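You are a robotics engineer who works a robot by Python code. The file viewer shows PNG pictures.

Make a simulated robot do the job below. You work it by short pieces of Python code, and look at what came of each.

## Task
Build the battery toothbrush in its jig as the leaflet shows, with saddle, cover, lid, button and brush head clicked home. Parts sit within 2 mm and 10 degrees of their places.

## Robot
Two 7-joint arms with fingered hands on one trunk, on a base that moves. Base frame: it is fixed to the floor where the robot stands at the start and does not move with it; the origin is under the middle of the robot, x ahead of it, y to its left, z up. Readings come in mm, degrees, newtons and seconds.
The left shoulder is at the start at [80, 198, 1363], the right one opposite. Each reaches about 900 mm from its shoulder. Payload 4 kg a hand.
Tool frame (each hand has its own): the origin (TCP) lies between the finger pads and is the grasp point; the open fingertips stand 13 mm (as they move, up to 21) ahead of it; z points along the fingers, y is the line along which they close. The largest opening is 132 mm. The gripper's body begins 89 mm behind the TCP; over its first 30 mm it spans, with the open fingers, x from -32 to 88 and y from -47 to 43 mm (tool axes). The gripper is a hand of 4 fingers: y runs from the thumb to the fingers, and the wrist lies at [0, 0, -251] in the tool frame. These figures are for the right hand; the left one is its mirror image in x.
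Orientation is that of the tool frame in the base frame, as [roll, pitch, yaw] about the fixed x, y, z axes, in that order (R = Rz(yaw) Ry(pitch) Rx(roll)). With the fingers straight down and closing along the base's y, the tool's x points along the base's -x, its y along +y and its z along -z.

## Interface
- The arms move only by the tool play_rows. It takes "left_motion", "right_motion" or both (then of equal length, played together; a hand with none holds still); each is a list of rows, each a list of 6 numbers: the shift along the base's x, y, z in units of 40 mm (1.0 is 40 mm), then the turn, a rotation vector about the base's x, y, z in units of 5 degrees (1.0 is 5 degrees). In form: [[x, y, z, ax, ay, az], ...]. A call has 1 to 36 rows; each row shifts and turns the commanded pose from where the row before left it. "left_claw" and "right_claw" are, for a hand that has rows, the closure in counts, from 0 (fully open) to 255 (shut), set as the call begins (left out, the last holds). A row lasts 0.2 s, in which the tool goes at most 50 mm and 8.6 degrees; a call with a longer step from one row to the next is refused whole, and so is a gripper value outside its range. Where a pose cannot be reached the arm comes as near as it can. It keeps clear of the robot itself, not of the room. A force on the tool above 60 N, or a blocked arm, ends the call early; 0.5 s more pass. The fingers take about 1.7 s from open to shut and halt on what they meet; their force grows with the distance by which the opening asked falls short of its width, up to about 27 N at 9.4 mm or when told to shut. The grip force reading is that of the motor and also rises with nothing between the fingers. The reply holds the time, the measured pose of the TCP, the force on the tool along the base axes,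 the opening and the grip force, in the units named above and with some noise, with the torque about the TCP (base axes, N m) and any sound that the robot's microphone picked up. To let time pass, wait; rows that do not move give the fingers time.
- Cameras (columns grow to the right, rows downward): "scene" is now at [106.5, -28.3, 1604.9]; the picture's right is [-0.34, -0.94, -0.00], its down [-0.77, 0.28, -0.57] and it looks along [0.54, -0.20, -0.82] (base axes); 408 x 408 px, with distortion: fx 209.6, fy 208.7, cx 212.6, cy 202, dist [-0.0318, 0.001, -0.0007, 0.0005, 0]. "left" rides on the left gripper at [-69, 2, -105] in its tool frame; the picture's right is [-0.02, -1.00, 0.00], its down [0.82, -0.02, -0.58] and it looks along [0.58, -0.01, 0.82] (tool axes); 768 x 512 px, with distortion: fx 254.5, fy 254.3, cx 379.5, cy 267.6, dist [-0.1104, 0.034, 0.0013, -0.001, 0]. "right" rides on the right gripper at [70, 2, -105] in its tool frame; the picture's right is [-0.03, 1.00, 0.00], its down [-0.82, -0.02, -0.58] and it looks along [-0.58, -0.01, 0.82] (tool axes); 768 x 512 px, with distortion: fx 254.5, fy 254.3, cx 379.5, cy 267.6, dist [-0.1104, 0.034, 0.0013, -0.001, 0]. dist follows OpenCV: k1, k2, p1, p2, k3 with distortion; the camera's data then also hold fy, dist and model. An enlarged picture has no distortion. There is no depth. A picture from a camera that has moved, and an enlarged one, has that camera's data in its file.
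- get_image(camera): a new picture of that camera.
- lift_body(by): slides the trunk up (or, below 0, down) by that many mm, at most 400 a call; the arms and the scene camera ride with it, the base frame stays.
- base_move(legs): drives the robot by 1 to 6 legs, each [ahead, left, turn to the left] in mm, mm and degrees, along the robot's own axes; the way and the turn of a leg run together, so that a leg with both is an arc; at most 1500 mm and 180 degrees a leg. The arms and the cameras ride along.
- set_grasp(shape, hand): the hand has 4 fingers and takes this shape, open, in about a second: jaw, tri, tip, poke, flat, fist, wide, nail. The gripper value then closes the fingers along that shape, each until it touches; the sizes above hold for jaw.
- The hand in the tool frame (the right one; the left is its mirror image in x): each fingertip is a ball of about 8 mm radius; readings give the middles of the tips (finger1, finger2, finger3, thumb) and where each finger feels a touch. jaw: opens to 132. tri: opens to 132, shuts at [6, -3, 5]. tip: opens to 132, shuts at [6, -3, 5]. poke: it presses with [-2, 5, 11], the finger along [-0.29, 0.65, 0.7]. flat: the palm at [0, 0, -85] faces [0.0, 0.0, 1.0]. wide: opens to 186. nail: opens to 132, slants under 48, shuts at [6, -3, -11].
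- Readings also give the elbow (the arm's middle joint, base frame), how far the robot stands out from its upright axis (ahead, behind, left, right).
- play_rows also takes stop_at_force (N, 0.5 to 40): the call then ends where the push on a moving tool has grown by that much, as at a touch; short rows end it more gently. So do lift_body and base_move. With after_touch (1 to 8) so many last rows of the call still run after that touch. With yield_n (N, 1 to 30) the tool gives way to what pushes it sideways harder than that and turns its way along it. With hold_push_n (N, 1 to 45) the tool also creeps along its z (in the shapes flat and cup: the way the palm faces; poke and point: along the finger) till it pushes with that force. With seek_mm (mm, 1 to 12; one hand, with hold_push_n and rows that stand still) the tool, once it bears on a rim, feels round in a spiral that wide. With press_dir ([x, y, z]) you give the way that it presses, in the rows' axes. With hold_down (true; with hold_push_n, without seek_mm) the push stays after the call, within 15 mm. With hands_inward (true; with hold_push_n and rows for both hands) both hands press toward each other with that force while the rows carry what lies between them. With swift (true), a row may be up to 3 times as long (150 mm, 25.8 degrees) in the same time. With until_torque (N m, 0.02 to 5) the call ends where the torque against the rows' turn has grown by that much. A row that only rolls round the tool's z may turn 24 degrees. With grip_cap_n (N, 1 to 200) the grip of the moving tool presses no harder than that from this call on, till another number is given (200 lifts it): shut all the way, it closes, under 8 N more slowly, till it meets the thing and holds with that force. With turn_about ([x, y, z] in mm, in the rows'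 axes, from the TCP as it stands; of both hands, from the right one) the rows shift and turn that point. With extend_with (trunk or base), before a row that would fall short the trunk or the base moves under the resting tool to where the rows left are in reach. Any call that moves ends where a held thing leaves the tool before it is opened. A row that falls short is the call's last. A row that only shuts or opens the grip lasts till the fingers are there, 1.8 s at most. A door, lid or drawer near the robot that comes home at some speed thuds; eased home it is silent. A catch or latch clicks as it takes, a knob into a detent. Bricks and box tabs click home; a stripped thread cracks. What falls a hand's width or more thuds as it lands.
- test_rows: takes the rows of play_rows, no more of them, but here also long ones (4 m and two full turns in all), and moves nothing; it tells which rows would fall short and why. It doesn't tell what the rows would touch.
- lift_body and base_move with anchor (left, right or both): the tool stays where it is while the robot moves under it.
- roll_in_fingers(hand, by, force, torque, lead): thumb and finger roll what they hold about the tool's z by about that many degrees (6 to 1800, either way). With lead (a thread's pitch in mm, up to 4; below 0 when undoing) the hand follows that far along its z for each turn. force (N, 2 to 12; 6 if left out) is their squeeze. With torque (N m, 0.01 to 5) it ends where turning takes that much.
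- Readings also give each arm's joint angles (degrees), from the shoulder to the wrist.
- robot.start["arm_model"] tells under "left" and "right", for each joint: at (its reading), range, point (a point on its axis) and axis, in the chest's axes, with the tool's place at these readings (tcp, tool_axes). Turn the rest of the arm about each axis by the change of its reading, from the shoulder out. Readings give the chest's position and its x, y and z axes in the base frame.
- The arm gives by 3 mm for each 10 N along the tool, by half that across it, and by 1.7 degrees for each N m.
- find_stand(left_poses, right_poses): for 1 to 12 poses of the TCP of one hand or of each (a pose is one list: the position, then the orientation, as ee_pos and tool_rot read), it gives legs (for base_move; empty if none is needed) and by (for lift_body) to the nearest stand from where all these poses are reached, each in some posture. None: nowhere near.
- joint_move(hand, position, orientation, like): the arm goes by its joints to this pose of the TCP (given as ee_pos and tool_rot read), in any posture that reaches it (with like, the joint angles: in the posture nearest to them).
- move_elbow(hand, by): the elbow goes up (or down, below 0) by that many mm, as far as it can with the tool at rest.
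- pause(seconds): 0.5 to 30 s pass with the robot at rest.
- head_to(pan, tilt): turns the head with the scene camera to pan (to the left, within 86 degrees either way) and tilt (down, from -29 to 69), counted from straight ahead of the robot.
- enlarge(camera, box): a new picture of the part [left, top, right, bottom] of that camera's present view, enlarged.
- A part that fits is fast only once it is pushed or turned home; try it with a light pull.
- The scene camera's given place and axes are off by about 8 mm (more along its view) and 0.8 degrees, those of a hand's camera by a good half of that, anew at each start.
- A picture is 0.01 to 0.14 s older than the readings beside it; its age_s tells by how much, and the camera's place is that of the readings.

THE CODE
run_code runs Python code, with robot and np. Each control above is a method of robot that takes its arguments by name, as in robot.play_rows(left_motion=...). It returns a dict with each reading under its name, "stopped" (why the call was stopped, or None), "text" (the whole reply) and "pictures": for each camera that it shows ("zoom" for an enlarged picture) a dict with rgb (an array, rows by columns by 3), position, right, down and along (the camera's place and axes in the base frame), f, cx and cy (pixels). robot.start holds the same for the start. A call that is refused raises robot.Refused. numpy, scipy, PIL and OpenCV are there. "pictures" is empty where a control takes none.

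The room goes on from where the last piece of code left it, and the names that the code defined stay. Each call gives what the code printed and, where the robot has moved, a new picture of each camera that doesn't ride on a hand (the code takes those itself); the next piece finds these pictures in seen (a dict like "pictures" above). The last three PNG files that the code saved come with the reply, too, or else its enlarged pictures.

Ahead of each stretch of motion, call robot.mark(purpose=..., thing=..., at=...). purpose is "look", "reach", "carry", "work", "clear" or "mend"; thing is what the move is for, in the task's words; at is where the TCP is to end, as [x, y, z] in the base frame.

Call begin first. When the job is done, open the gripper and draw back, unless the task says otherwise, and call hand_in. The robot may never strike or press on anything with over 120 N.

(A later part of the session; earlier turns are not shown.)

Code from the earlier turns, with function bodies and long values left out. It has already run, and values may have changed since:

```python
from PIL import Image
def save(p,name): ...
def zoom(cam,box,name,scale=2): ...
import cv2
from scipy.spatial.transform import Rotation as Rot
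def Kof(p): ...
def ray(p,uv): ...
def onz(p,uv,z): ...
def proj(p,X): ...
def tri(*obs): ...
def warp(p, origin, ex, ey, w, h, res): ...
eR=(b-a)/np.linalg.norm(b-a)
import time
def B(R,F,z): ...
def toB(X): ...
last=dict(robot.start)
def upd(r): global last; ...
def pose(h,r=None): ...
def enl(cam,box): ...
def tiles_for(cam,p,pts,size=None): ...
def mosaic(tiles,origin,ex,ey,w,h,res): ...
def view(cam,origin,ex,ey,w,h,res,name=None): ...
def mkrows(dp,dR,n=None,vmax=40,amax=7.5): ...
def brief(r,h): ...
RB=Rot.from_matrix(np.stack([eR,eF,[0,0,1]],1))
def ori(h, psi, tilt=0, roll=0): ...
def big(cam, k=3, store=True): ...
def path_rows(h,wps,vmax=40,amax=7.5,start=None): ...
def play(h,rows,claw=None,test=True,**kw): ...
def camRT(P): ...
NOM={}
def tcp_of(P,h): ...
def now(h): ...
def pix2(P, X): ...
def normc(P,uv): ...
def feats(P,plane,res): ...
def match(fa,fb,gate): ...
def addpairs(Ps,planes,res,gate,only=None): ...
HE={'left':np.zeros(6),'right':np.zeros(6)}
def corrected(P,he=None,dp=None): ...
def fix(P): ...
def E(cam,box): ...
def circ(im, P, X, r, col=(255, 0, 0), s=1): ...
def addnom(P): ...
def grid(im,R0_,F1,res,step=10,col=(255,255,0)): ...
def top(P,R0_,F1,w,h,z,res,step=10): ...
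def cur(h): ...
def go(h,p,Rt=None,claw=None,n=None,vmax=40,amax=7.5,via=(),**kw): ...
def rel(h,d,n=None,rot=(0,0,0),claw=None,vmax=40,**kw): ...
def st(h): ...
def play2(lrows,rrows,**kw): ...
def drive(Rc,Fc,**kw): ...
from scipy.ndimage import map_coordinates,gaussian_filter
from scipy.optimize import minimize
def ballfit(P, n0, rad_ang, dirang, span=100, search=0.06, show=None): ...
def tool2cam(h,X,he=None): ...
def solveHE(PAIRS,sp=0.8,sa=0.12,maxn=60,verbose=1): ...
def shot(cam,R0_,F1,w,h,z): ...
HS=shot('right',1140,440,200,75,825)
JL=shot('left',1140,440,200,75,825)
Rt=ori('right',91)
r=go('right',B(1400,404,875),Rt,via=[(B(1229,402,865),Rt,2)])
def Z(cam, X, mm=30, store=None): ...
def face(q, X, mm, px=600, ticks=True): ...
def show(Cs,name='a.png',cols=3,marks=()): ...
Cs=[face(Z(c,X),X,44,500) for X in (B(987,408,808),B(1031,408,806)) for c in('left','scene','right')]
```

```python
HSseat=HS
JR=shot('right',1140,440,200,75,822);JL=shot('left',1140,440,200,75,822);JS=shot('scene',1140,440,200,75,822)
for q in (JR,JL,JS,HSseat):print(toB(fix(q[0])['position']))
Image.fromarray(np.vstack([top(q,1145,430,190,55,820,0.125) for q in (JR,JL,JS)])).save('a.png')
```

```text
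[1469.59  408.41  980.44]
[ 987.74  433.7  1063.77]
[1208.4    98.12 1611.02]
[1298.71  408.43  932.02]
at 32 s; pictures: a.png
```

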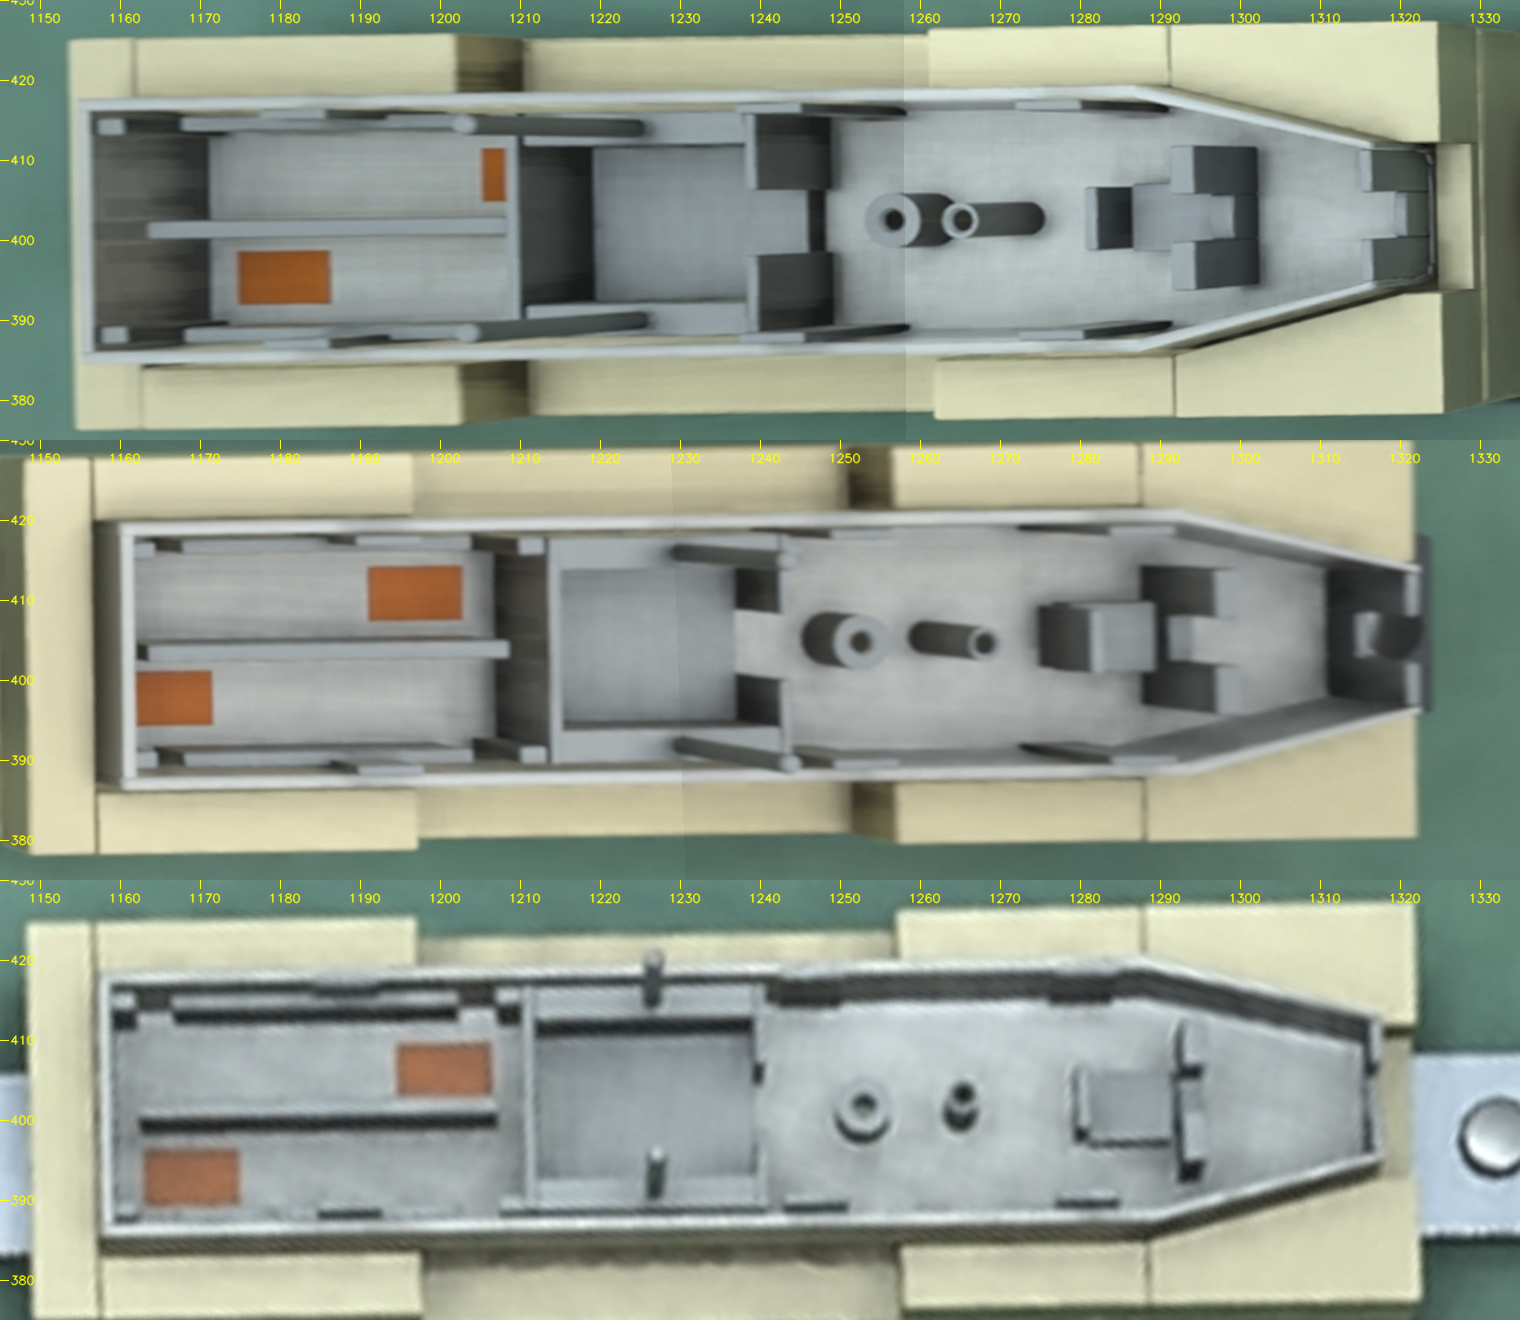

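```python
# jig frame J: x along the jig from the pocket's rear edge, y to the wall, z from the pocket floor
JO=B(1157.3,402.0,813.3);RJ=RB*Rot.from_euler('z',0.8,degrees=True);MJ=RJ.as_matrix();jx,jy,jz=MJ.T
def J(x,y=None,z=None):
    a=np.array(x,float) if y is None else np.array([x,y,z],float); return JO+a@MJ.T
def toJ(X): return (np.array(X,float)-JO)@MJ
JP=dict(x0=-8.3,x1=165.0,xa=40.1,xb=100.1,xj=130.8,w=24.85,wi=16.85,h=6.0)
def jigedges(JP=JP):
    x0,x1,xa,xb,xj,w,wi,h=[JP[k] for k in('x0','x1','xa','xb','xj','w','wi','h')];Ed=[((x0,-w,h),(x0,w,h))]
    for s in(1,-1):
        Ed+=[((x0,s*w,h),(xa,s*w,h)),((xb,s*w,h),(x1,s*w,h)),((x1,s*w,h),(x1,s*10,h)),((xa,s*w,h),(xa,s*(wi+1),h)),((xb,s*w,h),(xb,s*(wi+1),h))]
    return Ed
def esamples(Ed,step=1.5):
    Pn=[];T=[]
    for a,b in Ed:
        a=np.array(a,float);b=np.array(b,float);L=np.linalg.norm(b-a);n=max(6,int(L/step/(1 if L<20 else 2)))
        for t in (np.arange(n)+.5)/n: Pn.append(a+(b-a)*t);T.append((b-a)/L)
    return np.array(Pn),np.array(T)
def rewrap(q,c,M):
    Q=dict(q);Q.update(position=c,right=M[:,0],down=M[:,1],along=M[:,2],fixed=True);return Q
def register(tl,Ed=None,frame=J,rng=3.0,verbose=True,sp=1.2,sa=0.18):
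    tl=[fix(q) for q in tl];Pn,T=esamples(Ed or jigedges());X=frame(Pn);Tw=frame(Pn+T)-X
    c0,R0_=camRT(tl[0]);M0=R0_.as_matrix()
    G=[np.log(gaussian_filter(q['rgb'].astype(float),(.8,.8,0))+20) for q in tl]
    # profile across every edge sample
    nc=lambda X,c,M:(lambda Y:Y[:,:2]/Y[:,2:])((X-c)@M)
    n0=nc(X,c0,M0);t=nc(X+Tw,c0,M0)-n0;t/=np.linalg.norm(t,axis=1)[:,None];nr=np.stack([-t[:,1],t[:,0]],1);dep=(X-c0)@M0[:,2]
    ss=np.arange(-rng-1,rng+1.001,0.04);prof=np.zeros((len(X),len(ss)))
    for i in range(len(X)):
        best=None
        for k,q in enumerate(tl):
            u=n0[i]*q['f']+[q['cx'],q['cy']];H,W=q['rgb'].shape[:2];m=min(u[0],u[1],W-1-u[0],H-1-u[1])
            if best is None or m>best[0]: best=(m,k)
        if best[0]<4: continue
        q=tl[best[1]];u=(n0[i]+np.outer(ss/dep[i],nr[i]))*q['f']+[q['cx'],q['cy']]
        v=np.stack([map_coordinates(G[best[1]][:,:,ch],u.T[::-1],order=1,mode='nearest') for ch in range(3)],1)
        g=np.linalg.norm(np.gradient(v,axis=0),axis=1)/0.04*dep[i]/q['f'];prof[i]=g/(g+0.08)
    from scipy.ndimage import gaussian_filter1d
    def cam(x): return c0+x[:3],Rot.from_rotvec(x[3:],degrees=True).as_matrix()@M0
    ii=np.arange(len(X))
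    def score(x,pf):
        c,M=cam(x);d=((nc(X,c,M)-n0)*nr).sum(1)*dep
        return -map_coordinates(pf,[ii,(d-ss[0])/0.04],order=1).sum()+0.15*(((x[:3]/sp)**2).sum()+((x[3:]/sa)**2).sum())
    p1=gaussian_filter1d(prof,6,axis=1);p2=gaussian_filter1d(prof,1.5,axis=1)
    gr=np.arange(-rng,rng+.01,.4)
    cand=sorted((np.r_[M0@[a,b,c],0,0,0] for a in gr for b in gr for c in(-1.5,0,1.5)),key=lambda x:score(x,p1))[:2]
    outs=[]
    for x in cand:
        for pf,sz in((p1,.5),(p2,.15),(p2,.05)):
            x=minimize(score,x,args=(pf,),method='Nelder-Mead',options=dict(maxfev=700,xatol=2e-3,fatol=1e-3,initial_simplex=np.vstack([x,x+np.diag([1,1,1,.25,.25,.25])*sz]))).x
        outs.append((score(x,p2),x))
    sc,x=min(outs,key=lambda a:a[0]);c,M=cam(x)
    if verbose: print(tl[0]['cam'],'reg',toJ(JO+x[:3]),x[3:]@MJ,'score',round(-sc/len(X),2),'cam',toJ(c))
    return [rewrap(q,c,M) for q in tl]
def jtop(tl,x0,y1,w,h,z,res,step=10,marks=()):
    im=mosaic([fix(q) for q in tl],J(x0,y1,z),jx,-jy,w,h,res);c=toJ(fix(tl[0])['position'])
    im=grid(im,x0,y1,res,step)
    for m in marks:
        m=np.atleast_2d(np.array(m,float));a=c+(m-c)*((z-c[2])/(m[:,2]-c[2]))[:,None];u=np.stack([(a[:,0]-x0)/res-.5,(y1-a[:,1])/res-.5],1)
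        if len(u)==1: cv2.drawMarker(im,tuple(int(round(k)) for k in u[0]),(255,0,0),cv2.MARKER_CROSS,9,1)
        else: cv2.polylines(im,[np.round(u*16).astype(np.int32)],False,(255,0,0),1,cv2.LINE_AA,4)
    return im
t0=time.time();JRr,JLr,JSr,HSr=[register(q,rng=4) for q in (JR,JL,JS,HSseat)];print(time.time()-t0)
Image.fromarray(np.vstack([jtop(q,-15,28,190,56,6,0.125,marks=jigedges()) for q in (JRr,JLr,JSr,HSr)])).save('a.png')
```

```text
right reg [-1.01  1.71  1.5 ] [ 0.01 -0.02  0.07] score 0.7 cam [311.34   3.77 168.64]
left reg [ 1.11 -0.74 -0.55] [-0.07  0.08  0.02] score 0.74 cam [-168.     33.33  249.92]
scene reg [ 0.09  0.95 -1.22] [ 0.08  0.   -0.  ] score 0.8 cam [  46.94 -303.61  796.5 ]
right reg [-0.48  1.26  0.77] [ 0.02 -0.05  0.06] score 0.63 cam [141.01   5.71 119.49]
3.3795371055603027
at 32 s; pictures: a.png
```

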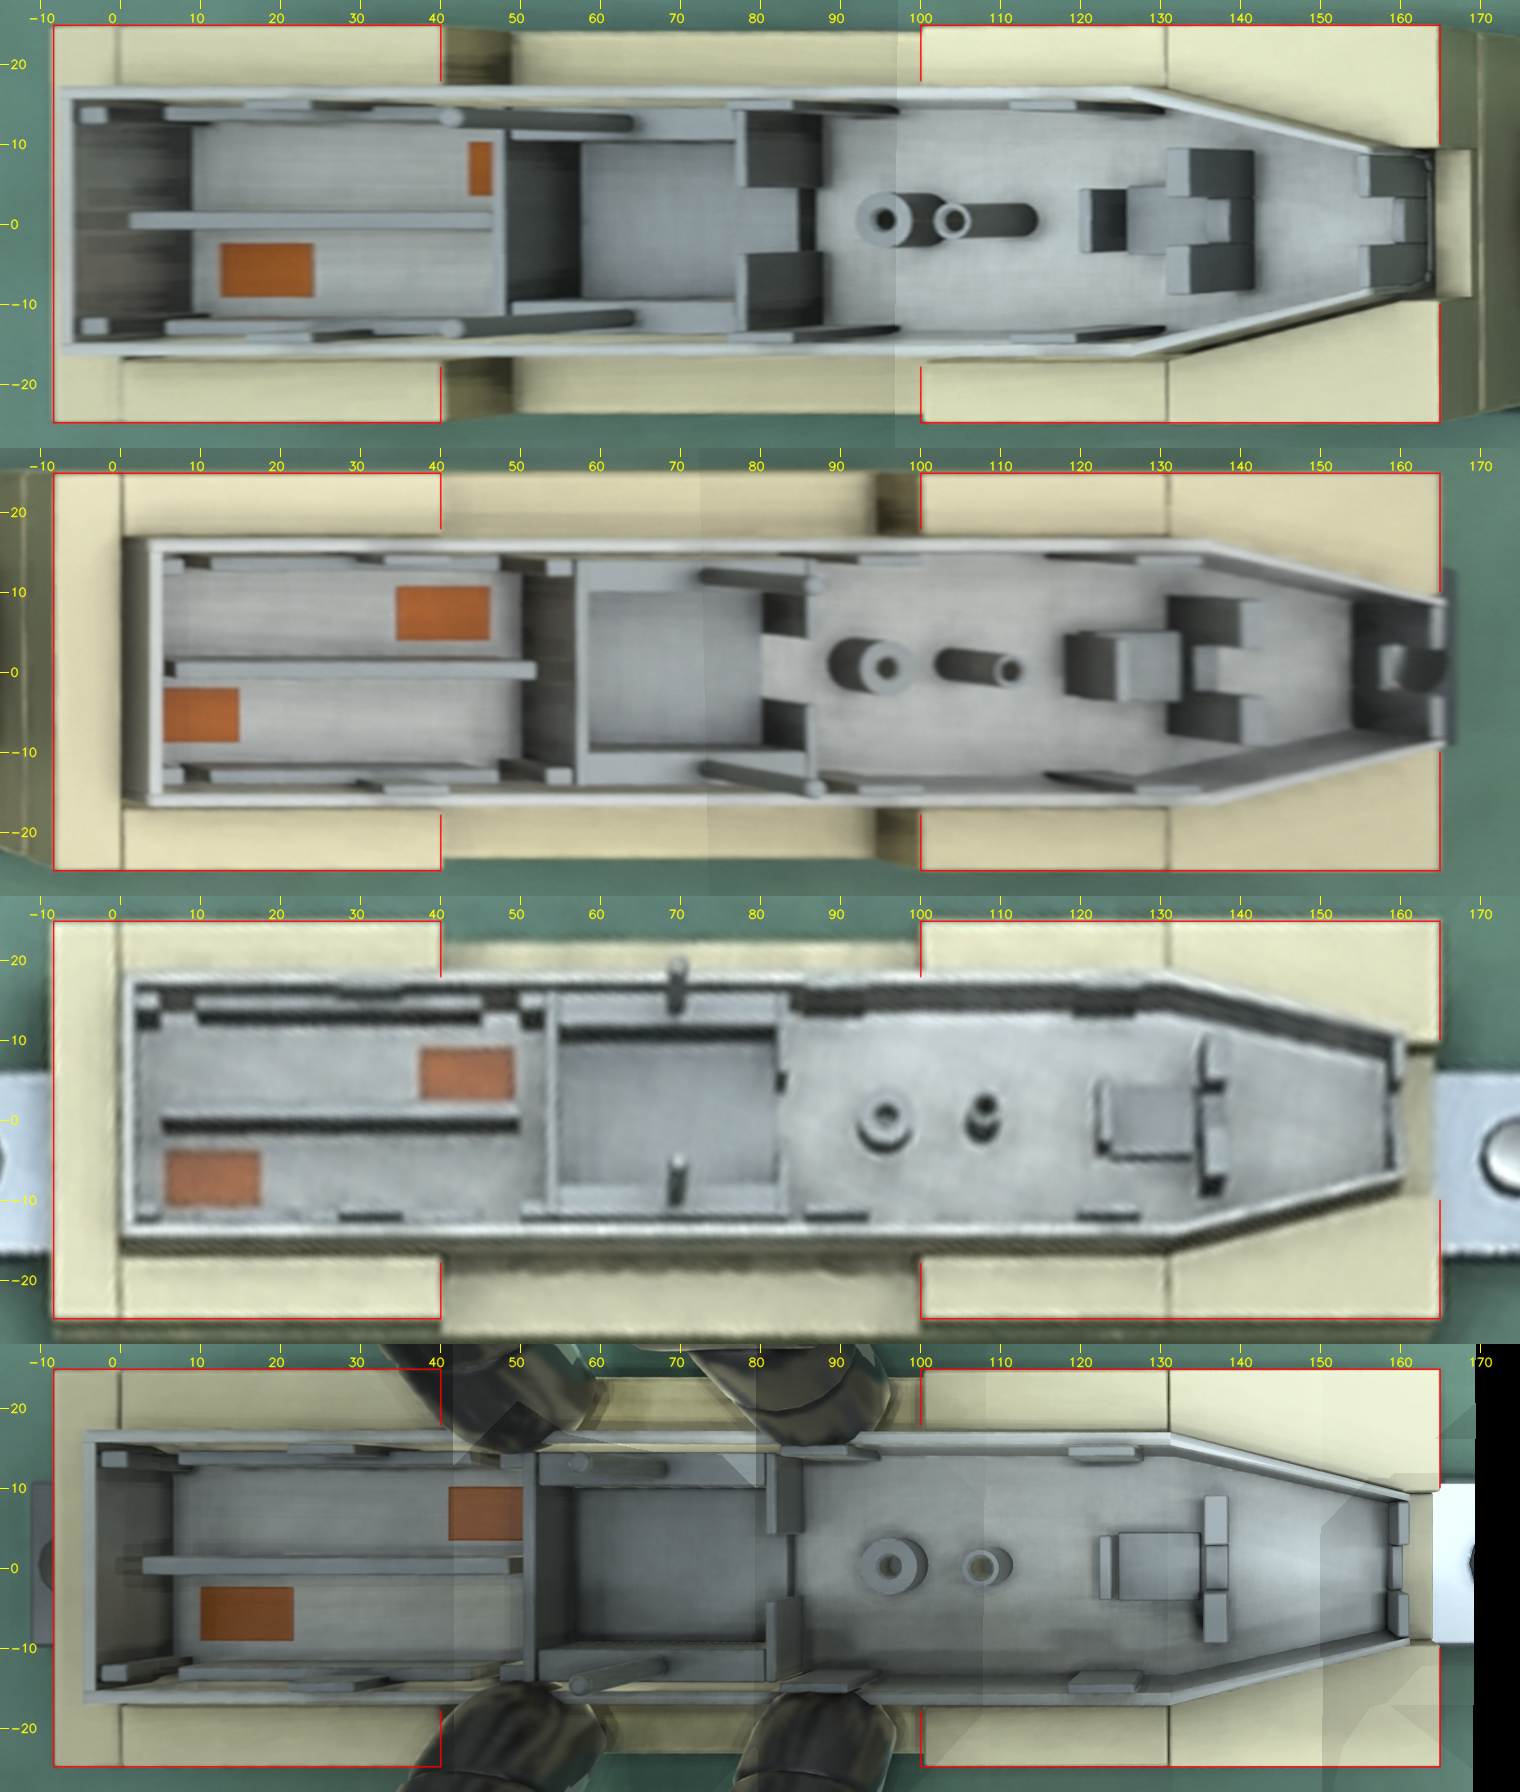

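```python
def px(C,u): return (C,u)
X,e=tri((Cs[0],(287,232)),(Cs[1],(274,212)));print('pin top',toB(X),e)
X2,e=tri((Cs[0],(286,219)),(Cs[1],(274,268)),(Cs[2],(256,284)));print('stand hole',toB(X2),e)
X3,e=tri((Cs[3],(289,222)),(Cs[4],(269,208)),(Cs[5],(261,177)));print('gear top',toB(X3),e)
robot.mark(purpose='reach',thing='first pin',at=list(X+[0,0,25]))
r=upd(robot.set_grasp(shape='tip',hand='left'));print(r['left_fingertips'],r['left_width'])
Rt=ori('left',-89.2)
r=go('left',B(toB(X)[0]+6,toB(X)[1]+0,855),Rt,claw=205)
print(r['left_fingertips'],r['left_width'])
P=big('left')
Image.fromarray(cv2.resize(P['rgb'],None,fx=.55,fy=.55,interpolation=cv2.INTER_AREA)).save('a.png')
```

```text
pin top [989.45 409.79 815.38] [0.9, 0.9]
stand hole [989.65 409.26 805.56] [1.34, 0.74, 0.71]
gear top [1032.63  409.86  813.38] [1.35, 0.64, 0.85]
[[-18.5, 73.9, 5.1], [18.7, 73.8, 4.4], [17.9, -74.4, 4.9], [-18.3, -73.8, 5.2]] 132.0
t=34.7 left B=[994.94 406.91 854.1 ] rot=[179.7  -0.2 -65.3] F=[ 1.47  0.11 -0.1 ] w=62.3 g=0.0 stop=None left joints allow a turn about the tool's z of: [140.0, -220.0]
[[-18.3, 34.1, 6.8], [18.4, 34.2, 6.1], [17.7, -34.2, 5.9], [-18.0, -43.3, 5.9]] 62.3
at 35 s; pictures: scene, a.png
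```

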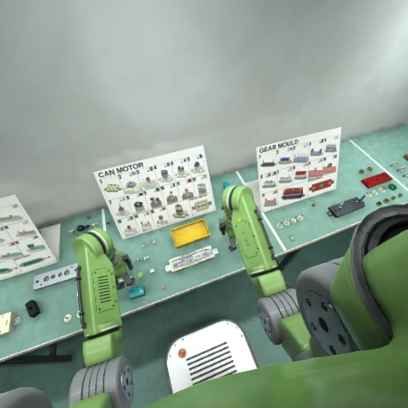

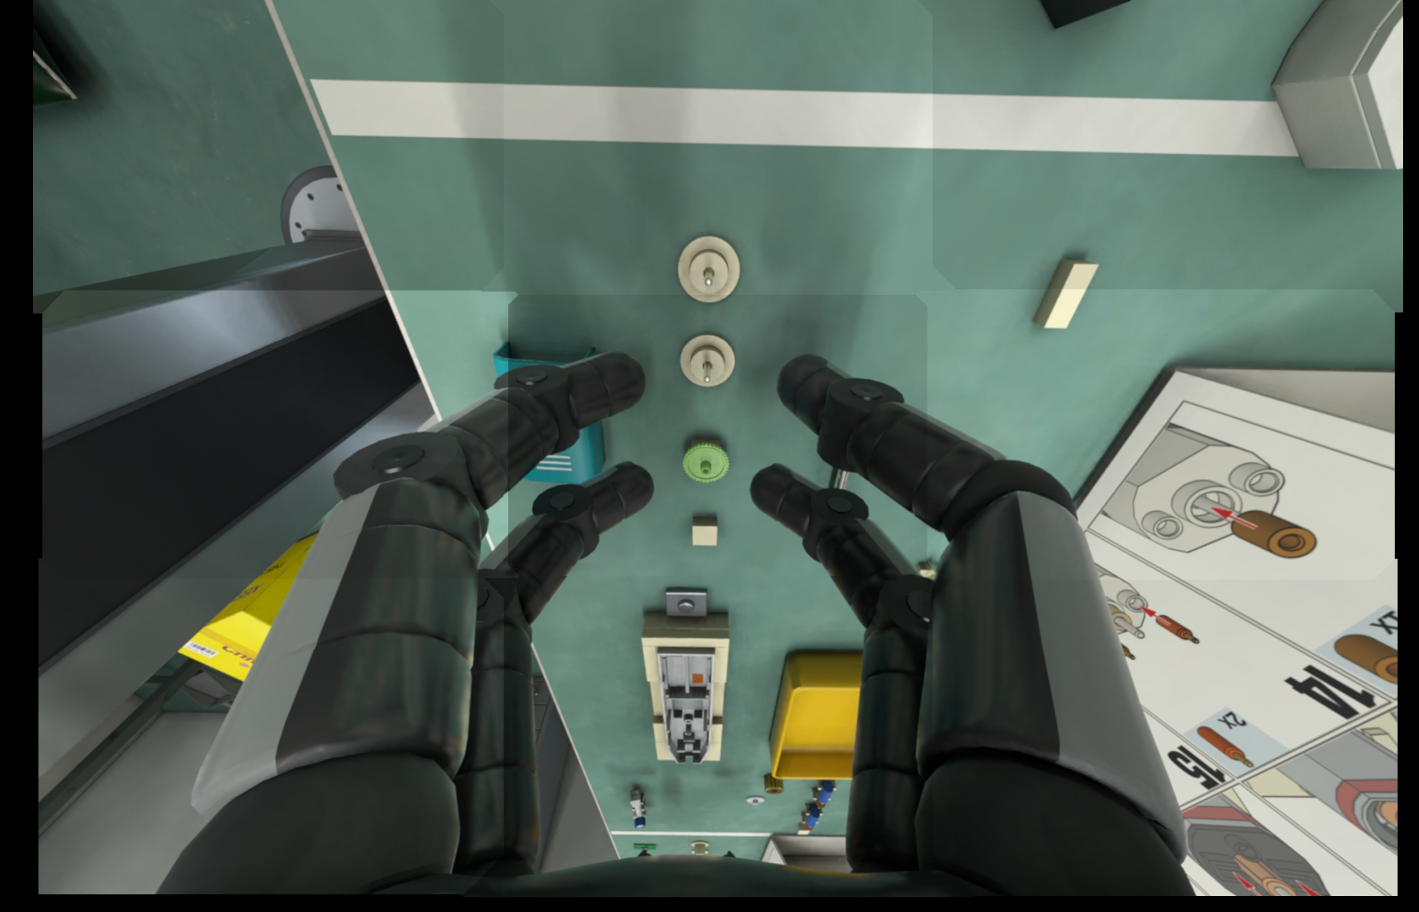

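```python
r=robot.get_image(camera='left');print(r['text'],r['taken'])
q=E('left',[230,150,560,370]);save(q,'a.png')
print(robot.test_rows(left_motion=[[0,0,0,0,0,0]])['text'])
```

```text
taken 
every row is in reach
left fingertips at the last pose, as now bent (base frame): [[748.0, -739.0, 848.0], [763.0, -772.0, 848.0], [805.0, -753.0, 848.0], [792.0, -719.0, 848.0]]
at 35 s; pictures: scene, a.png
```

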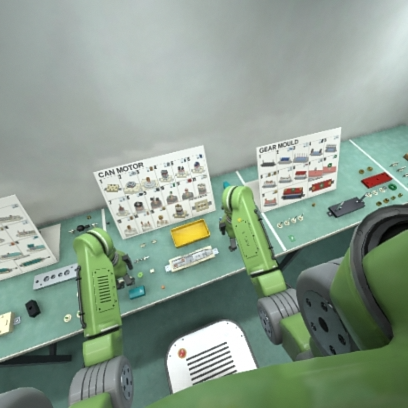

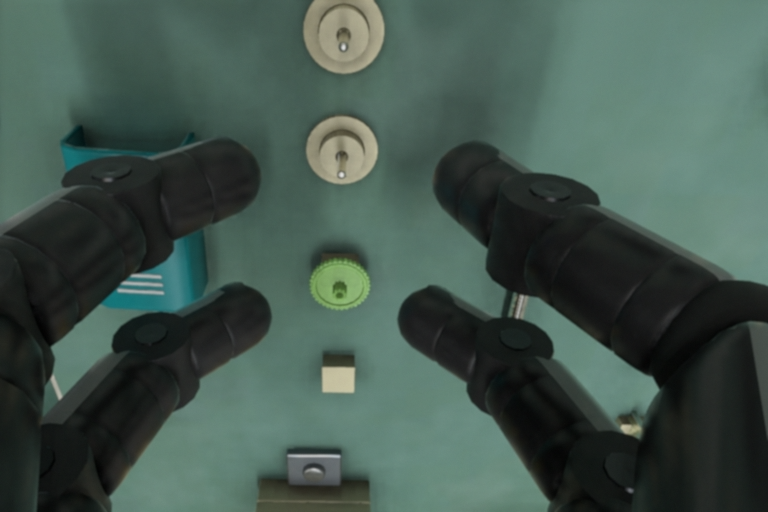

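```python
Cs2=[face(Z('left',X),X,26,500) for X in (B(989.6,409.3,808),B(958,408.8,808),B(1032.6,409.8,810))]
Cs2+=[face(q[int(np.argmin([np.linalg.norm(pix2(t,J(100,0,8))[0]-[384,256]) for t in q]))],J(100,0,8),40,500) for q in (JRr,JLr,HSr)]
show(Cs2)
for C in Cs2: print(toB(C['position']))
```

```text
[926.34 409.14 952.07]
[926.34 409.14 952.07]
[926.34 409.14 952.07]
[1468.56  410.11  981.94]
[ 988.85  432.98 1063.22]
[1298.22  409.68  932.79]
at 35 s; pictures: a.png
```

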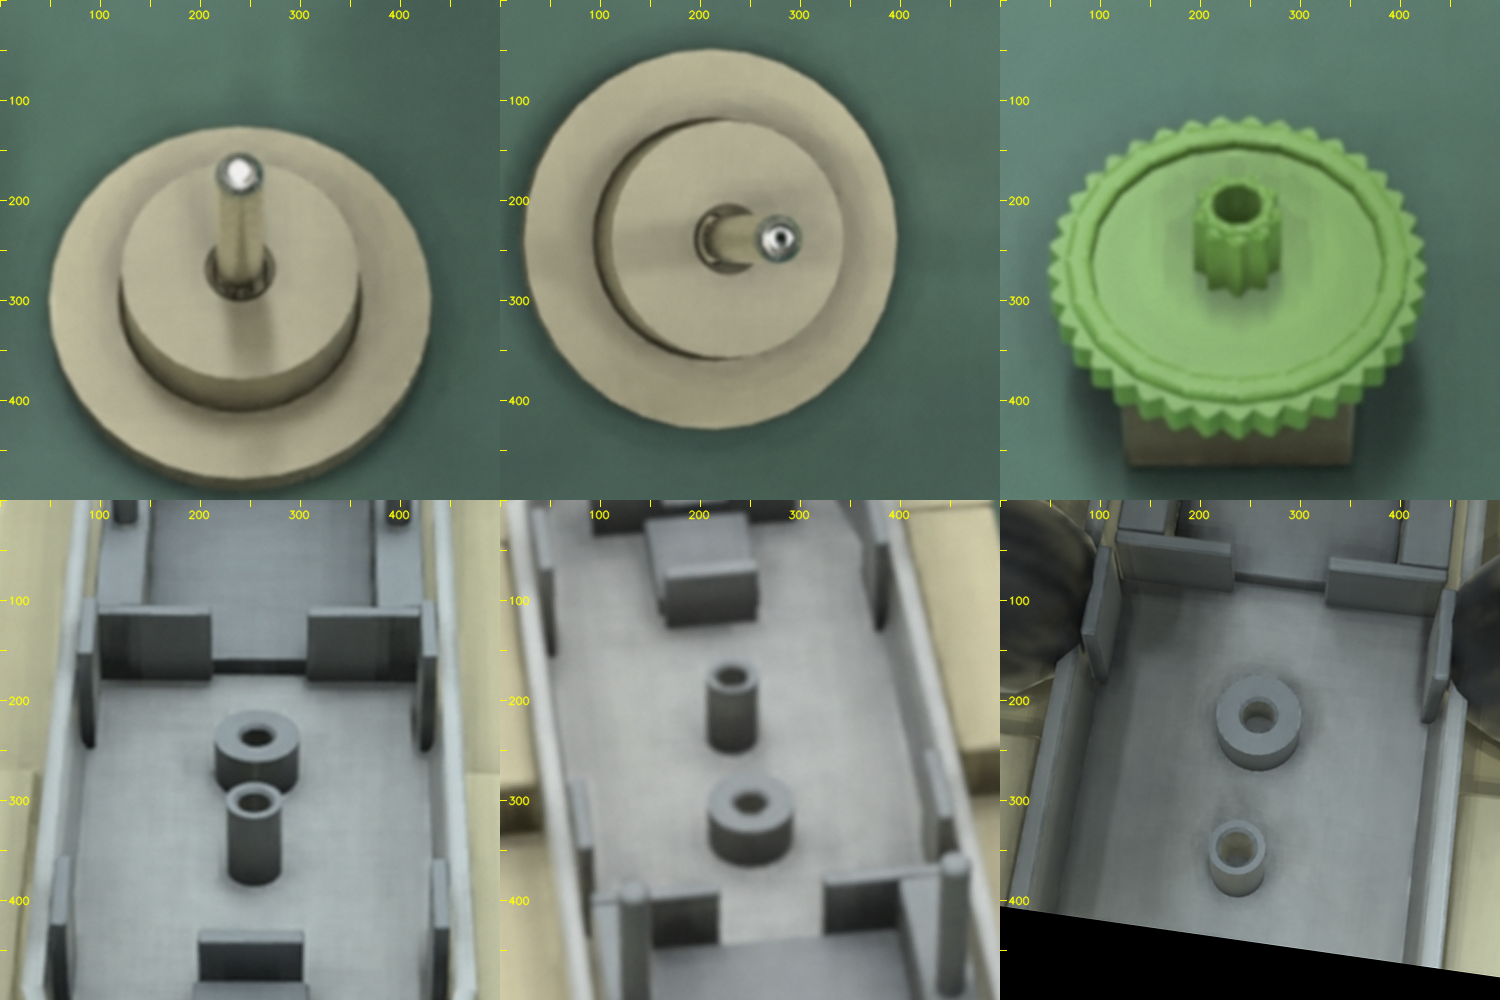

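```python
PINCH={'left':np.array([-18.,0,5]),'right':np.array([18.,0,5])}
def toolof(P,h=None):
    # tool pose that belongs to a (corrected or registered) picture
    P=fix(P);h=h or P['cam'];c,Rc=camRT(P);he=HE[h]
    Rtc=NOM[h][1]*Rot.from_rotvec(he[3:],degrees=True);tc=NOM[h][0]+NOM[h][1].apply(he[:3])
    Rt=Rc*Rtc.inv();return c-Rt.apply(tc),Rt
def pinchof(P,off=None):
    p,Rt=toolof(P);return p+Rt.apply(PINCH[P['cam']] if off is None else off)
def cur(h):
    p,Rt=now(h);p2,R2=pose(h)
    if np.linalg.norm(p-p2)>4: return p,Rt
    return (p+p2)/2,Rot.concatenate([Rt,R2]).mean()
def goP(h,X,Rt,off=None,via=(),**kw):
    off=PINCH[h] if off is None else np.array(off,float)
    return go(h,np.array(X)-Rt.apply(off),Rt,via=[(np.array(v[0])-v[1].apply(off),)+tuple(v[1:]) for v in via],**kw)
def claw_for(w): return int(round(255*(1-w/132)))
p1=onz(Cs2[0],(240,268),806.2);p2=onz(Cs2[1],(229,238),806.2);print(toB(p1),toB(p2))
Rt=ori('left',-45,15)
robot.mark(purpose='reach',thing='first pin',at=list(p1+[0,0,10]-Rt.apply(PINCH['left'])))
r=goP('left',p1+[0,0,24],Rt,claw=claw_for(12))
print(r['left_fingertips'],r['left_width'])
q=Z('left',p1+[0,0,8],70);C=face(q,p1+[0,0,10],56,900)
p,Rt=toolof(q)
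t=np.linspace(0,2*np.pi,50);ring=lambda X,r_:np.array(X)+r_*(np.outer(np.cos(t),jx)+np.outer(np.sin(t),jy))
pp=pinchof(q);print(toB(pp))
show([C],marks=[ring(p1-[0,0,4.2],10.22),p1+[0,0,12],np.array([pp,pp-[0,0,12]])])
```

```text
[989.33 409.8  806.2 ] [957.29 409.4  806.2 ]
t=37.1 left B=[1002.32  422.34  839.2 ] rot=[-179.8  -14.8  -20.9] F=[0.33 0.51 0.2 ] w=11.5 g=0.0 stop=None left joints allow a turn about the tool's z of: [180.0, -170.0]
[[-17.6, 14.1, 5.2], [18.0, 13.9, 4.4], [17.6, -14.3, 5.1], [-17.6, -14.0, 5.8]] 11.5
[990.71 412.75 831.57]
at 37 s; pictures: scene, a.png
```

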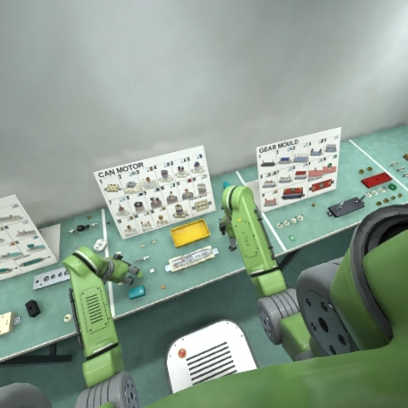

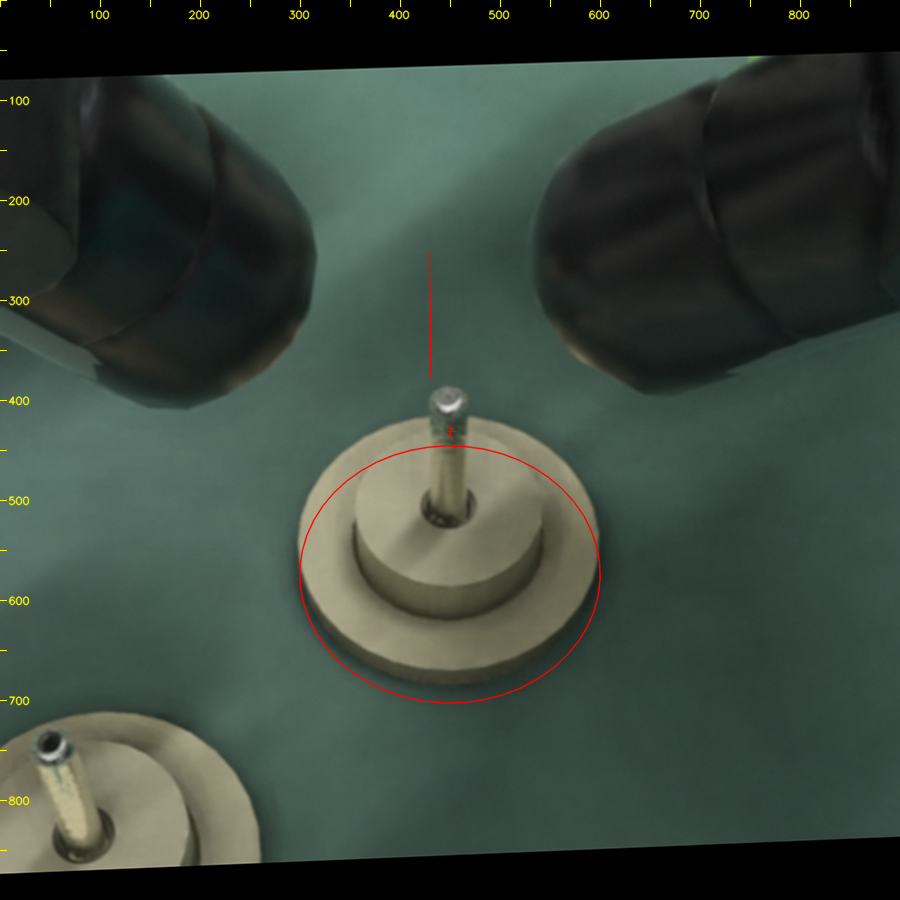

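```python
def edgemap(C,sig=1.0):
    G=np.log(gaussian_filter(C['rgb'].astype(float),(sig,sig,0))+20);return np.gradient(G,axis=1),np.gradient(G,axis=0)
def fitcurves(Cs_,curves,x0,steps,prior=None,sigs=(4,2,1)):
    # curves(x)-> list of polylines (world); maximise the edge strength across them in all pictures
    x=np.array(x0,float)
    for sg in sigs:
        EM=[edgemap(C,sg) for C in Cs_]
        def sc(x):
            tot=0
            for k,(C,(gx,gy)) in enumerate(zip(Cs_,EM)):
                for L in (curves(x,k) if curves.__code__.co_argcount==2 else curves(x)):
                    u=pix2(C,L);m=(u[1:]+u[:-1])/2;d=u[1:]-u[:-1];d/=np.linalg.norm(d,axis=1)[:,None]+1e-9
                    g=np.stack([map_coordinates(gx[:,:,c],m.T[::-1],order=1)*-d[:,1]+map_coordinates(gy[:,:,c],m.T[::-1],order=1)*d[:,0] for c in range(3)],1)
                    g=np.linalg.norm(g,axis=1)*sg;tot+=(g/(g+.1)).sum()
            return -tot+(prior(x) if prior else 0)
        x=minimize(sc,x,method='Nelder-Mead',options=dict(maxfev=500,xatol=2e-3,fatol=1e-3,initial_simplex=np.vstack([x,x+np.diag(steps)*sg/4]))).x
    return x
def arc(X,r_,a0=0,a1=360,n=60):
    t=np.radians(np.linspace(a0,a1,n));return np.array(X)+r_*(np.outer(np.cos(t),jx)+np.outer(np.sin(t),jy))
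for Cq,u in ((Cs[0],(286,215)),(Cs2[0],(240,302)),(C,(448,541))):
    X0=onz(Cq,u,802.0)
    x=fitcurves([Cq],lambda x:[arc([x[0],x[1],802.0],x[2])],[X0[0],X0[1],10.22],[.3,.3,.2],sigs=(2,1))
    print(toB([x[0],x[1],802]),x[2],toB(Cq['position']))
```

```text
[990.21 410.48 802.  ] 10.293706570958713 [ 987.74  433.7  1063.77]
[989.39 409.82 802.  ] 10.292761705278723 [926.34 409.14 952.07]
[991.09 411.62 802.  ] 10.361827390192264 [938.25 360.85 918.08]
at 37 s; pictures: none, as the robot has not moved
```

```python
r=rel('left',[0.2,-1.65,-14.6],n=2)
def look_stand(X,name='a.png'):
    q=Z('left',X,60);C=face(q,X,44,700);pp=pinchof(q)
    return q,C,pp
q,C,pp=look_stand(p1+[0,0,4])
X0=p1-[0,0,4.2]+B(.7,.7,0)
x=fitcurves([C],lambda x:[arc(x,10.29,150,300)],X0,[.5,.5,.5]);print('stand',toB(x),'pinch',toB(pp))
show([C],marks=[arc(x,10.29),x+[0,0,16.2],pp])
```

```text
t=37.9 left B=[1002.42  421.09  823.7 ] rot=[-179.8  -14.8  -20.9] F=[-0.07  0.58 -0.6 ] w=11.5 g=0.0 stop=None left joints allow a turn about the tool's z of: [180.0, -160.0]
stand [988.86 410.79 802.05] pinch [989.12 410.81 815.6 ]
at 38 s; pictures: scene, a.png
```

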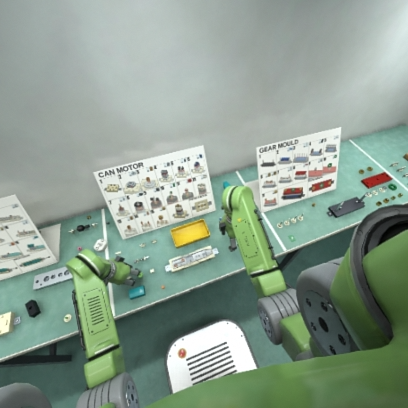

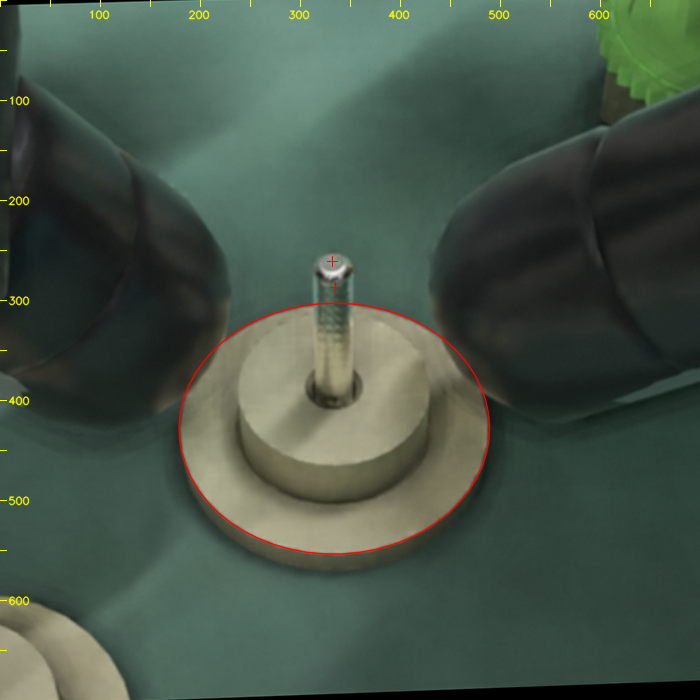

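```python
r=rel('left',[0,0,0.4],n=1,claw=255,grip_cap_n=6)
r=rel('left',[0,0,0],n=3)
print(r['left_fingertips'],r.get('left_touch'))
q,C,pp=look_stand(p1+[0,0,4])
x=fitcurves([C],lambda x:[arc(x,10.29,150,300)],x,[.5,.5,.5]);print('stand',toB(x),'pinch',toB(pp))
q2=E('left',[230,150,560,370]);
show([C,face(q2,pp+[0,0,0],120,700)],marks=[pp])
```

```text
t=39.0 left B=[1002.12  420.9   824.1 ] rot=[-179.7  -14.8  -21. ] F=[-0.54  0.02  0.8 ] w=0.3 g=6.2 stop=None left joints allow a turn about the tool's z of: [180.0, -160.0]
t=39.7 left B=[1002.12  420.9   824.  ] rot=[-179.7  -14.8  -21. ] F=[-0.05 -0.85 -1.1 ] w=0.3 g=6.3 stop=None left joints allow a turn about the tool's z of: [180.0, -160.0]
[[-18.3, 7.4, 4.9], [17.2, 5.3, 3.3], [18.1, -6.2, 4.0], [-18.3, -5.7, 5.6]] [[-17.9, 2.5, 3.8], None, None, [-19.0, 0.3, 4.9]]
stand [989.02 410.91 801.86] pinch [988.96 410.64 816.  ]
at 40 s; pictures: scene, a.png
```

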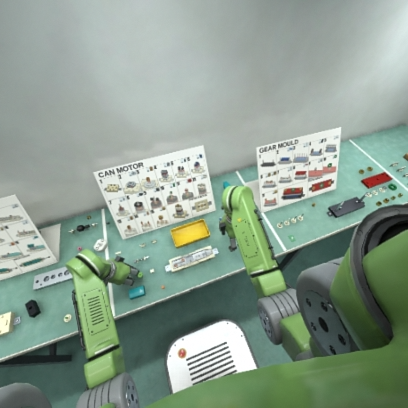

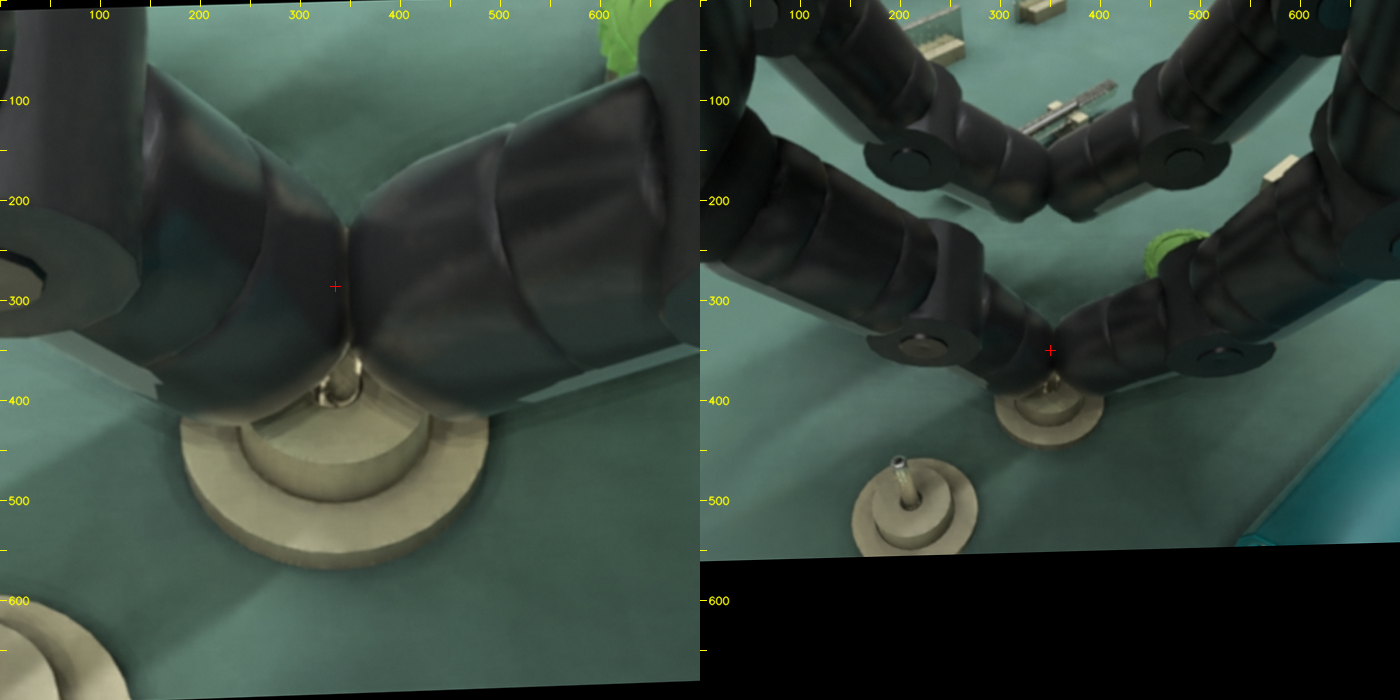

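```python
BOSS1=np.array([95.75,0.65,6.0]);BOSS2=np.array([108.0,0.6,8.9])
Rt0=ori('left',-45,15);Rt=ori('left',-89.2,15)
robot.mark(purpose='carry',thing='first pin',at=list(J(BOSS1+[0,0,12])-Rt.apply(PINCH['left'])))
r=rel('left',[0,0,10],n=2)
r=goP('left',J(BOSS1+[0,0.7,19]),Rt,via=[(B(1010,409,860),ori('left',-55,15),2),(J(92,1.3,48),Rt,7)],n=2)
print(r['left_fingertips'],r.get('left_touch'))
def jshot(cam,X,mm=30,reg=True,rng=3.0):
    # jig-wide tiles plus a sharp one at X, all fitted to the jig
    q=Z(cam,J(X),mm)
    p=robot.get_image(camera=cam)['pictures'][cam];p['cam']=cam;pf=fix(p);H,W=p['rgb'].shape[:2]
    uv=pix2(pf,J([[x,y,6] for x in(-14,80,171) for y in(-30,30)]));l,t=np.clip(uv.min(0),0,None);r_,b=np.minimum(uv.max(0),[W,H])
    tl=[];n=1 if max((r_-l)/W,(b-t)/H)<.3 else (2 if max((r_-l)/W,(b-t)/H)<.62 else 3)
    vert=(b-t)/H>(r_-l)/W
    for k in range(n):
        if vert: h=(b-t)/n*1.08;w=max(h*W/H,r_-l);cx_,cy_=(l+r_)/2,t+(b-t)*(k+.5)/n
        else: w=(r_-l)/n*1.08;w=max(w,(b-t)*W/H);cx_,cy_=l+(r_-l)*(k+.5)/n,(t+b)/2
        w=min(max(w,W/6),W);h=w*H/W;l_=np.clip(cx_-w/2,0,W-w);t_=np.clip(cy_-h/2,0,H-h);tl.append(E(cam,[l_,t_,l_+w,t_+h]))
    out=register([q]+tl,rng=rng) if reg else [fix(a) for a in [q]+tl]
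    return out
def both(X,mm=30,px=700,cams=('left','right'),marks=(),name='a.png',zmm=None):
    T=[jshot(c,X,zmm or mm*1.6) for c in cams];Cs=[face(t[0],J(X),mm,px) for t in T];show(Cs,name,marks=marks);return T,Cs
T,Cs=both(BOSS1+[0,0,7],marks=[arc(J(BOSS1),1.47),arc(J(BOSS2),1.47)])
print(toJ(pinchof(T[0][0])))
```

```text
t=40.6 left B=[1002.21  419.87  834.5 ] rot=[-179.8  -14.8  -21. ] F=[-0.64  0.28  0.  ] w=0.3 g=5.3 stop=None left joints allow a turn about the tool's z of: [180.0, -170.0]
t=43.1 left B=[1268.11  404.68  848.9 ] rot=[179.8 -15.1 -65.3] F=[-0.11  0.49  0.4 ] w=0.3 g=5.4 stop=None left joints allow a turn about the tool's z of: [170.0, -170.0]
[[-18.3, 7.4, 4.9], [17.2, 5.3, 3.3], [18.1, -6.2, 4.0], [-18.3, -5.7, 5.6]] [[-18.1, 2.5, 5.6], None, None, [-17.8, -0.4, 4.5]]
left reg [-0.3  -0.3   1.32] [-0.03 -0.06  0.06] score 0.4 cam [ 20.56   3.32 112.81]
right reg [-1.52  1.82  0.84] [-0.06  0.03  0.08] score 0.59 cam [310.6    3.86 167.98]
[94.97  2.17 26.84]
at 43 s; pictures: scene, a.png
```

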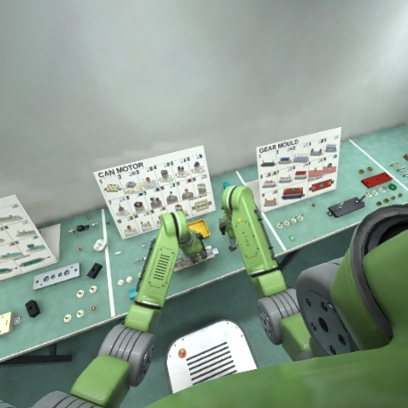

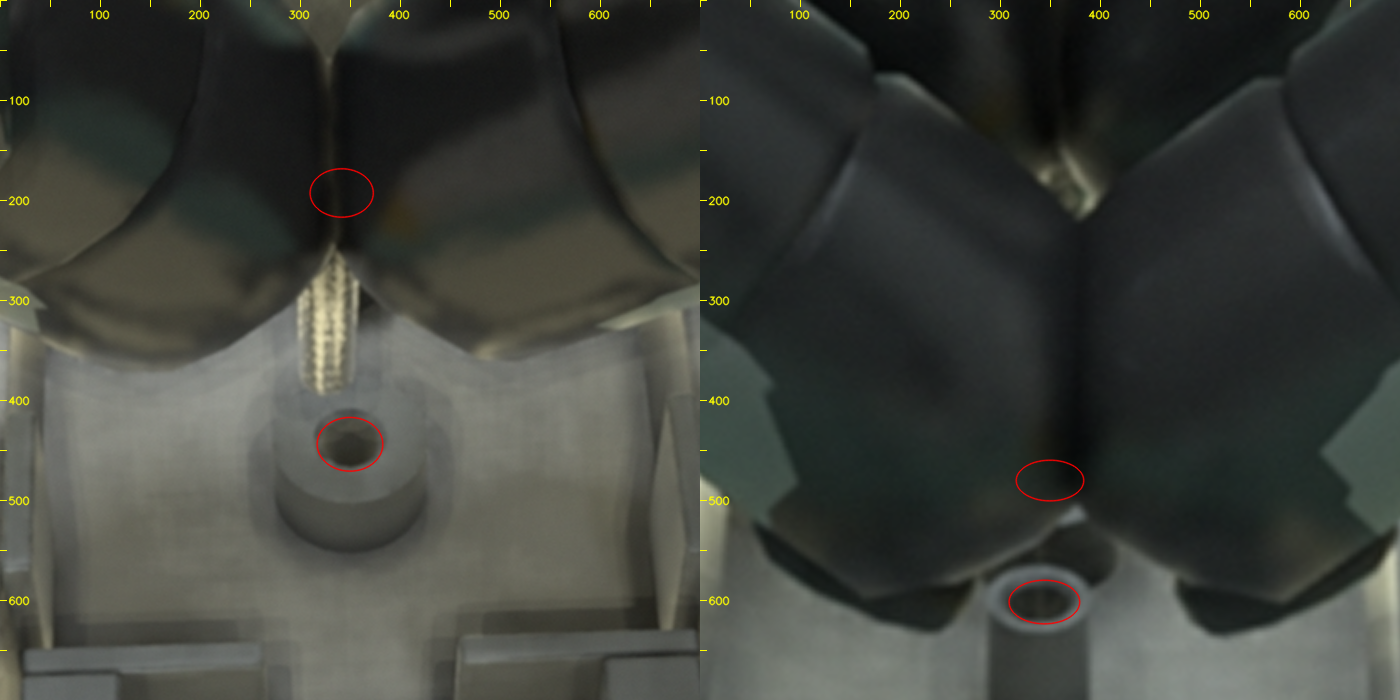

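```python
pp=pinchof(T[0][0]);print(toJ(pp))
for d in (13.5,14.1,15.6):
    print(d,toJ(onz(Cs[0],(326,379),pp[2]-d)))
print('hole',toJ(onz(Cs[0],(349,438),J(BOSS1)[2])),'right sees boss2',toJ(onz(Cs[1],(340,599),J(BOSS2)[2])))
S_=jshot('scene',BOSS1+[0,0,7],40);Cq=face(S_[0],J(BOSS1+[0,0,7]),90,600)
show([Cq],marks=[arc(J(BOSS1),1.47)])
```

```text
[94.97  2.17 26.84]
13.5 [93.97  1.71 13.34]
14.1 [94.41  1.7  12.74]
15.6 [95.52  1.68 11.24]
hole [96.06  0.66  6.  ] right sees boss2 [107.84   0.43   8.9 ]
scene reg [ 0.02  0.45 -0.13] [ 0.09  0.06 -0.16] score 0.59 cam [  47.41 -304.14  796.19]
at 43 s; pictures: a.png
```

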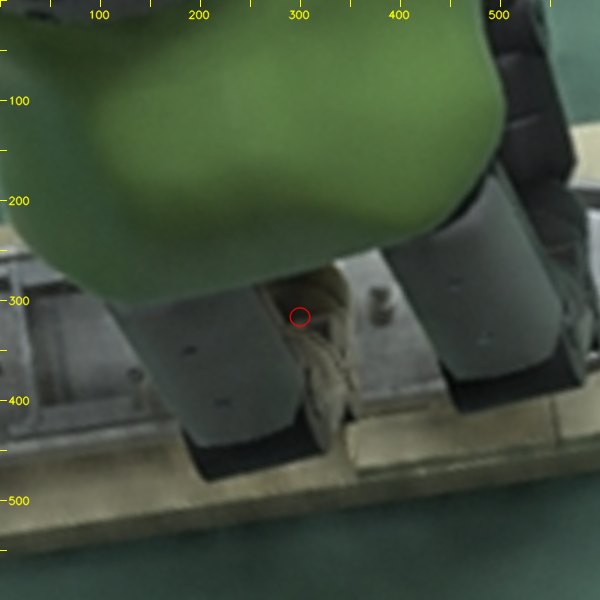

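```python
OBS_R=(J(211,115,50),ori('right',135,20))
robot.mark(purpose='look',thing='pin and boss',at=list(OBS_R[0]))
r=go('right',*OBS_R)
T,Cs=both(BOSS1+[0,0,5],mm=24,marks=[arc(J(BOSS1),1.47),arc(J(BOSS2),1.47)])
print(toJ(pinchof(T[0][0])))
```

```text
t=45.1 right B=[1367.92  520.28  862.  ] rot=[179.7  20.2 -21.3] F=[ 1.02 -0.67  1.5 ] w=49.1 g=0.1 stop=None right joints allow a turn about the tool's z of: [280.0, -80.0]
left reg [-0.21 -0.16  1.74] [-0.02 -0.09 -0.  ] score 0.39 cam [ 20.96   3.85 112.53]
right reg [0.03 0.75 0.1 ] [ 0.06  0.16 -0.29] score 0.59 cam [281.14 188.47 123.98]
[95.23  2.21 26.43]
at 45 s; pictures: scene, a.png
```

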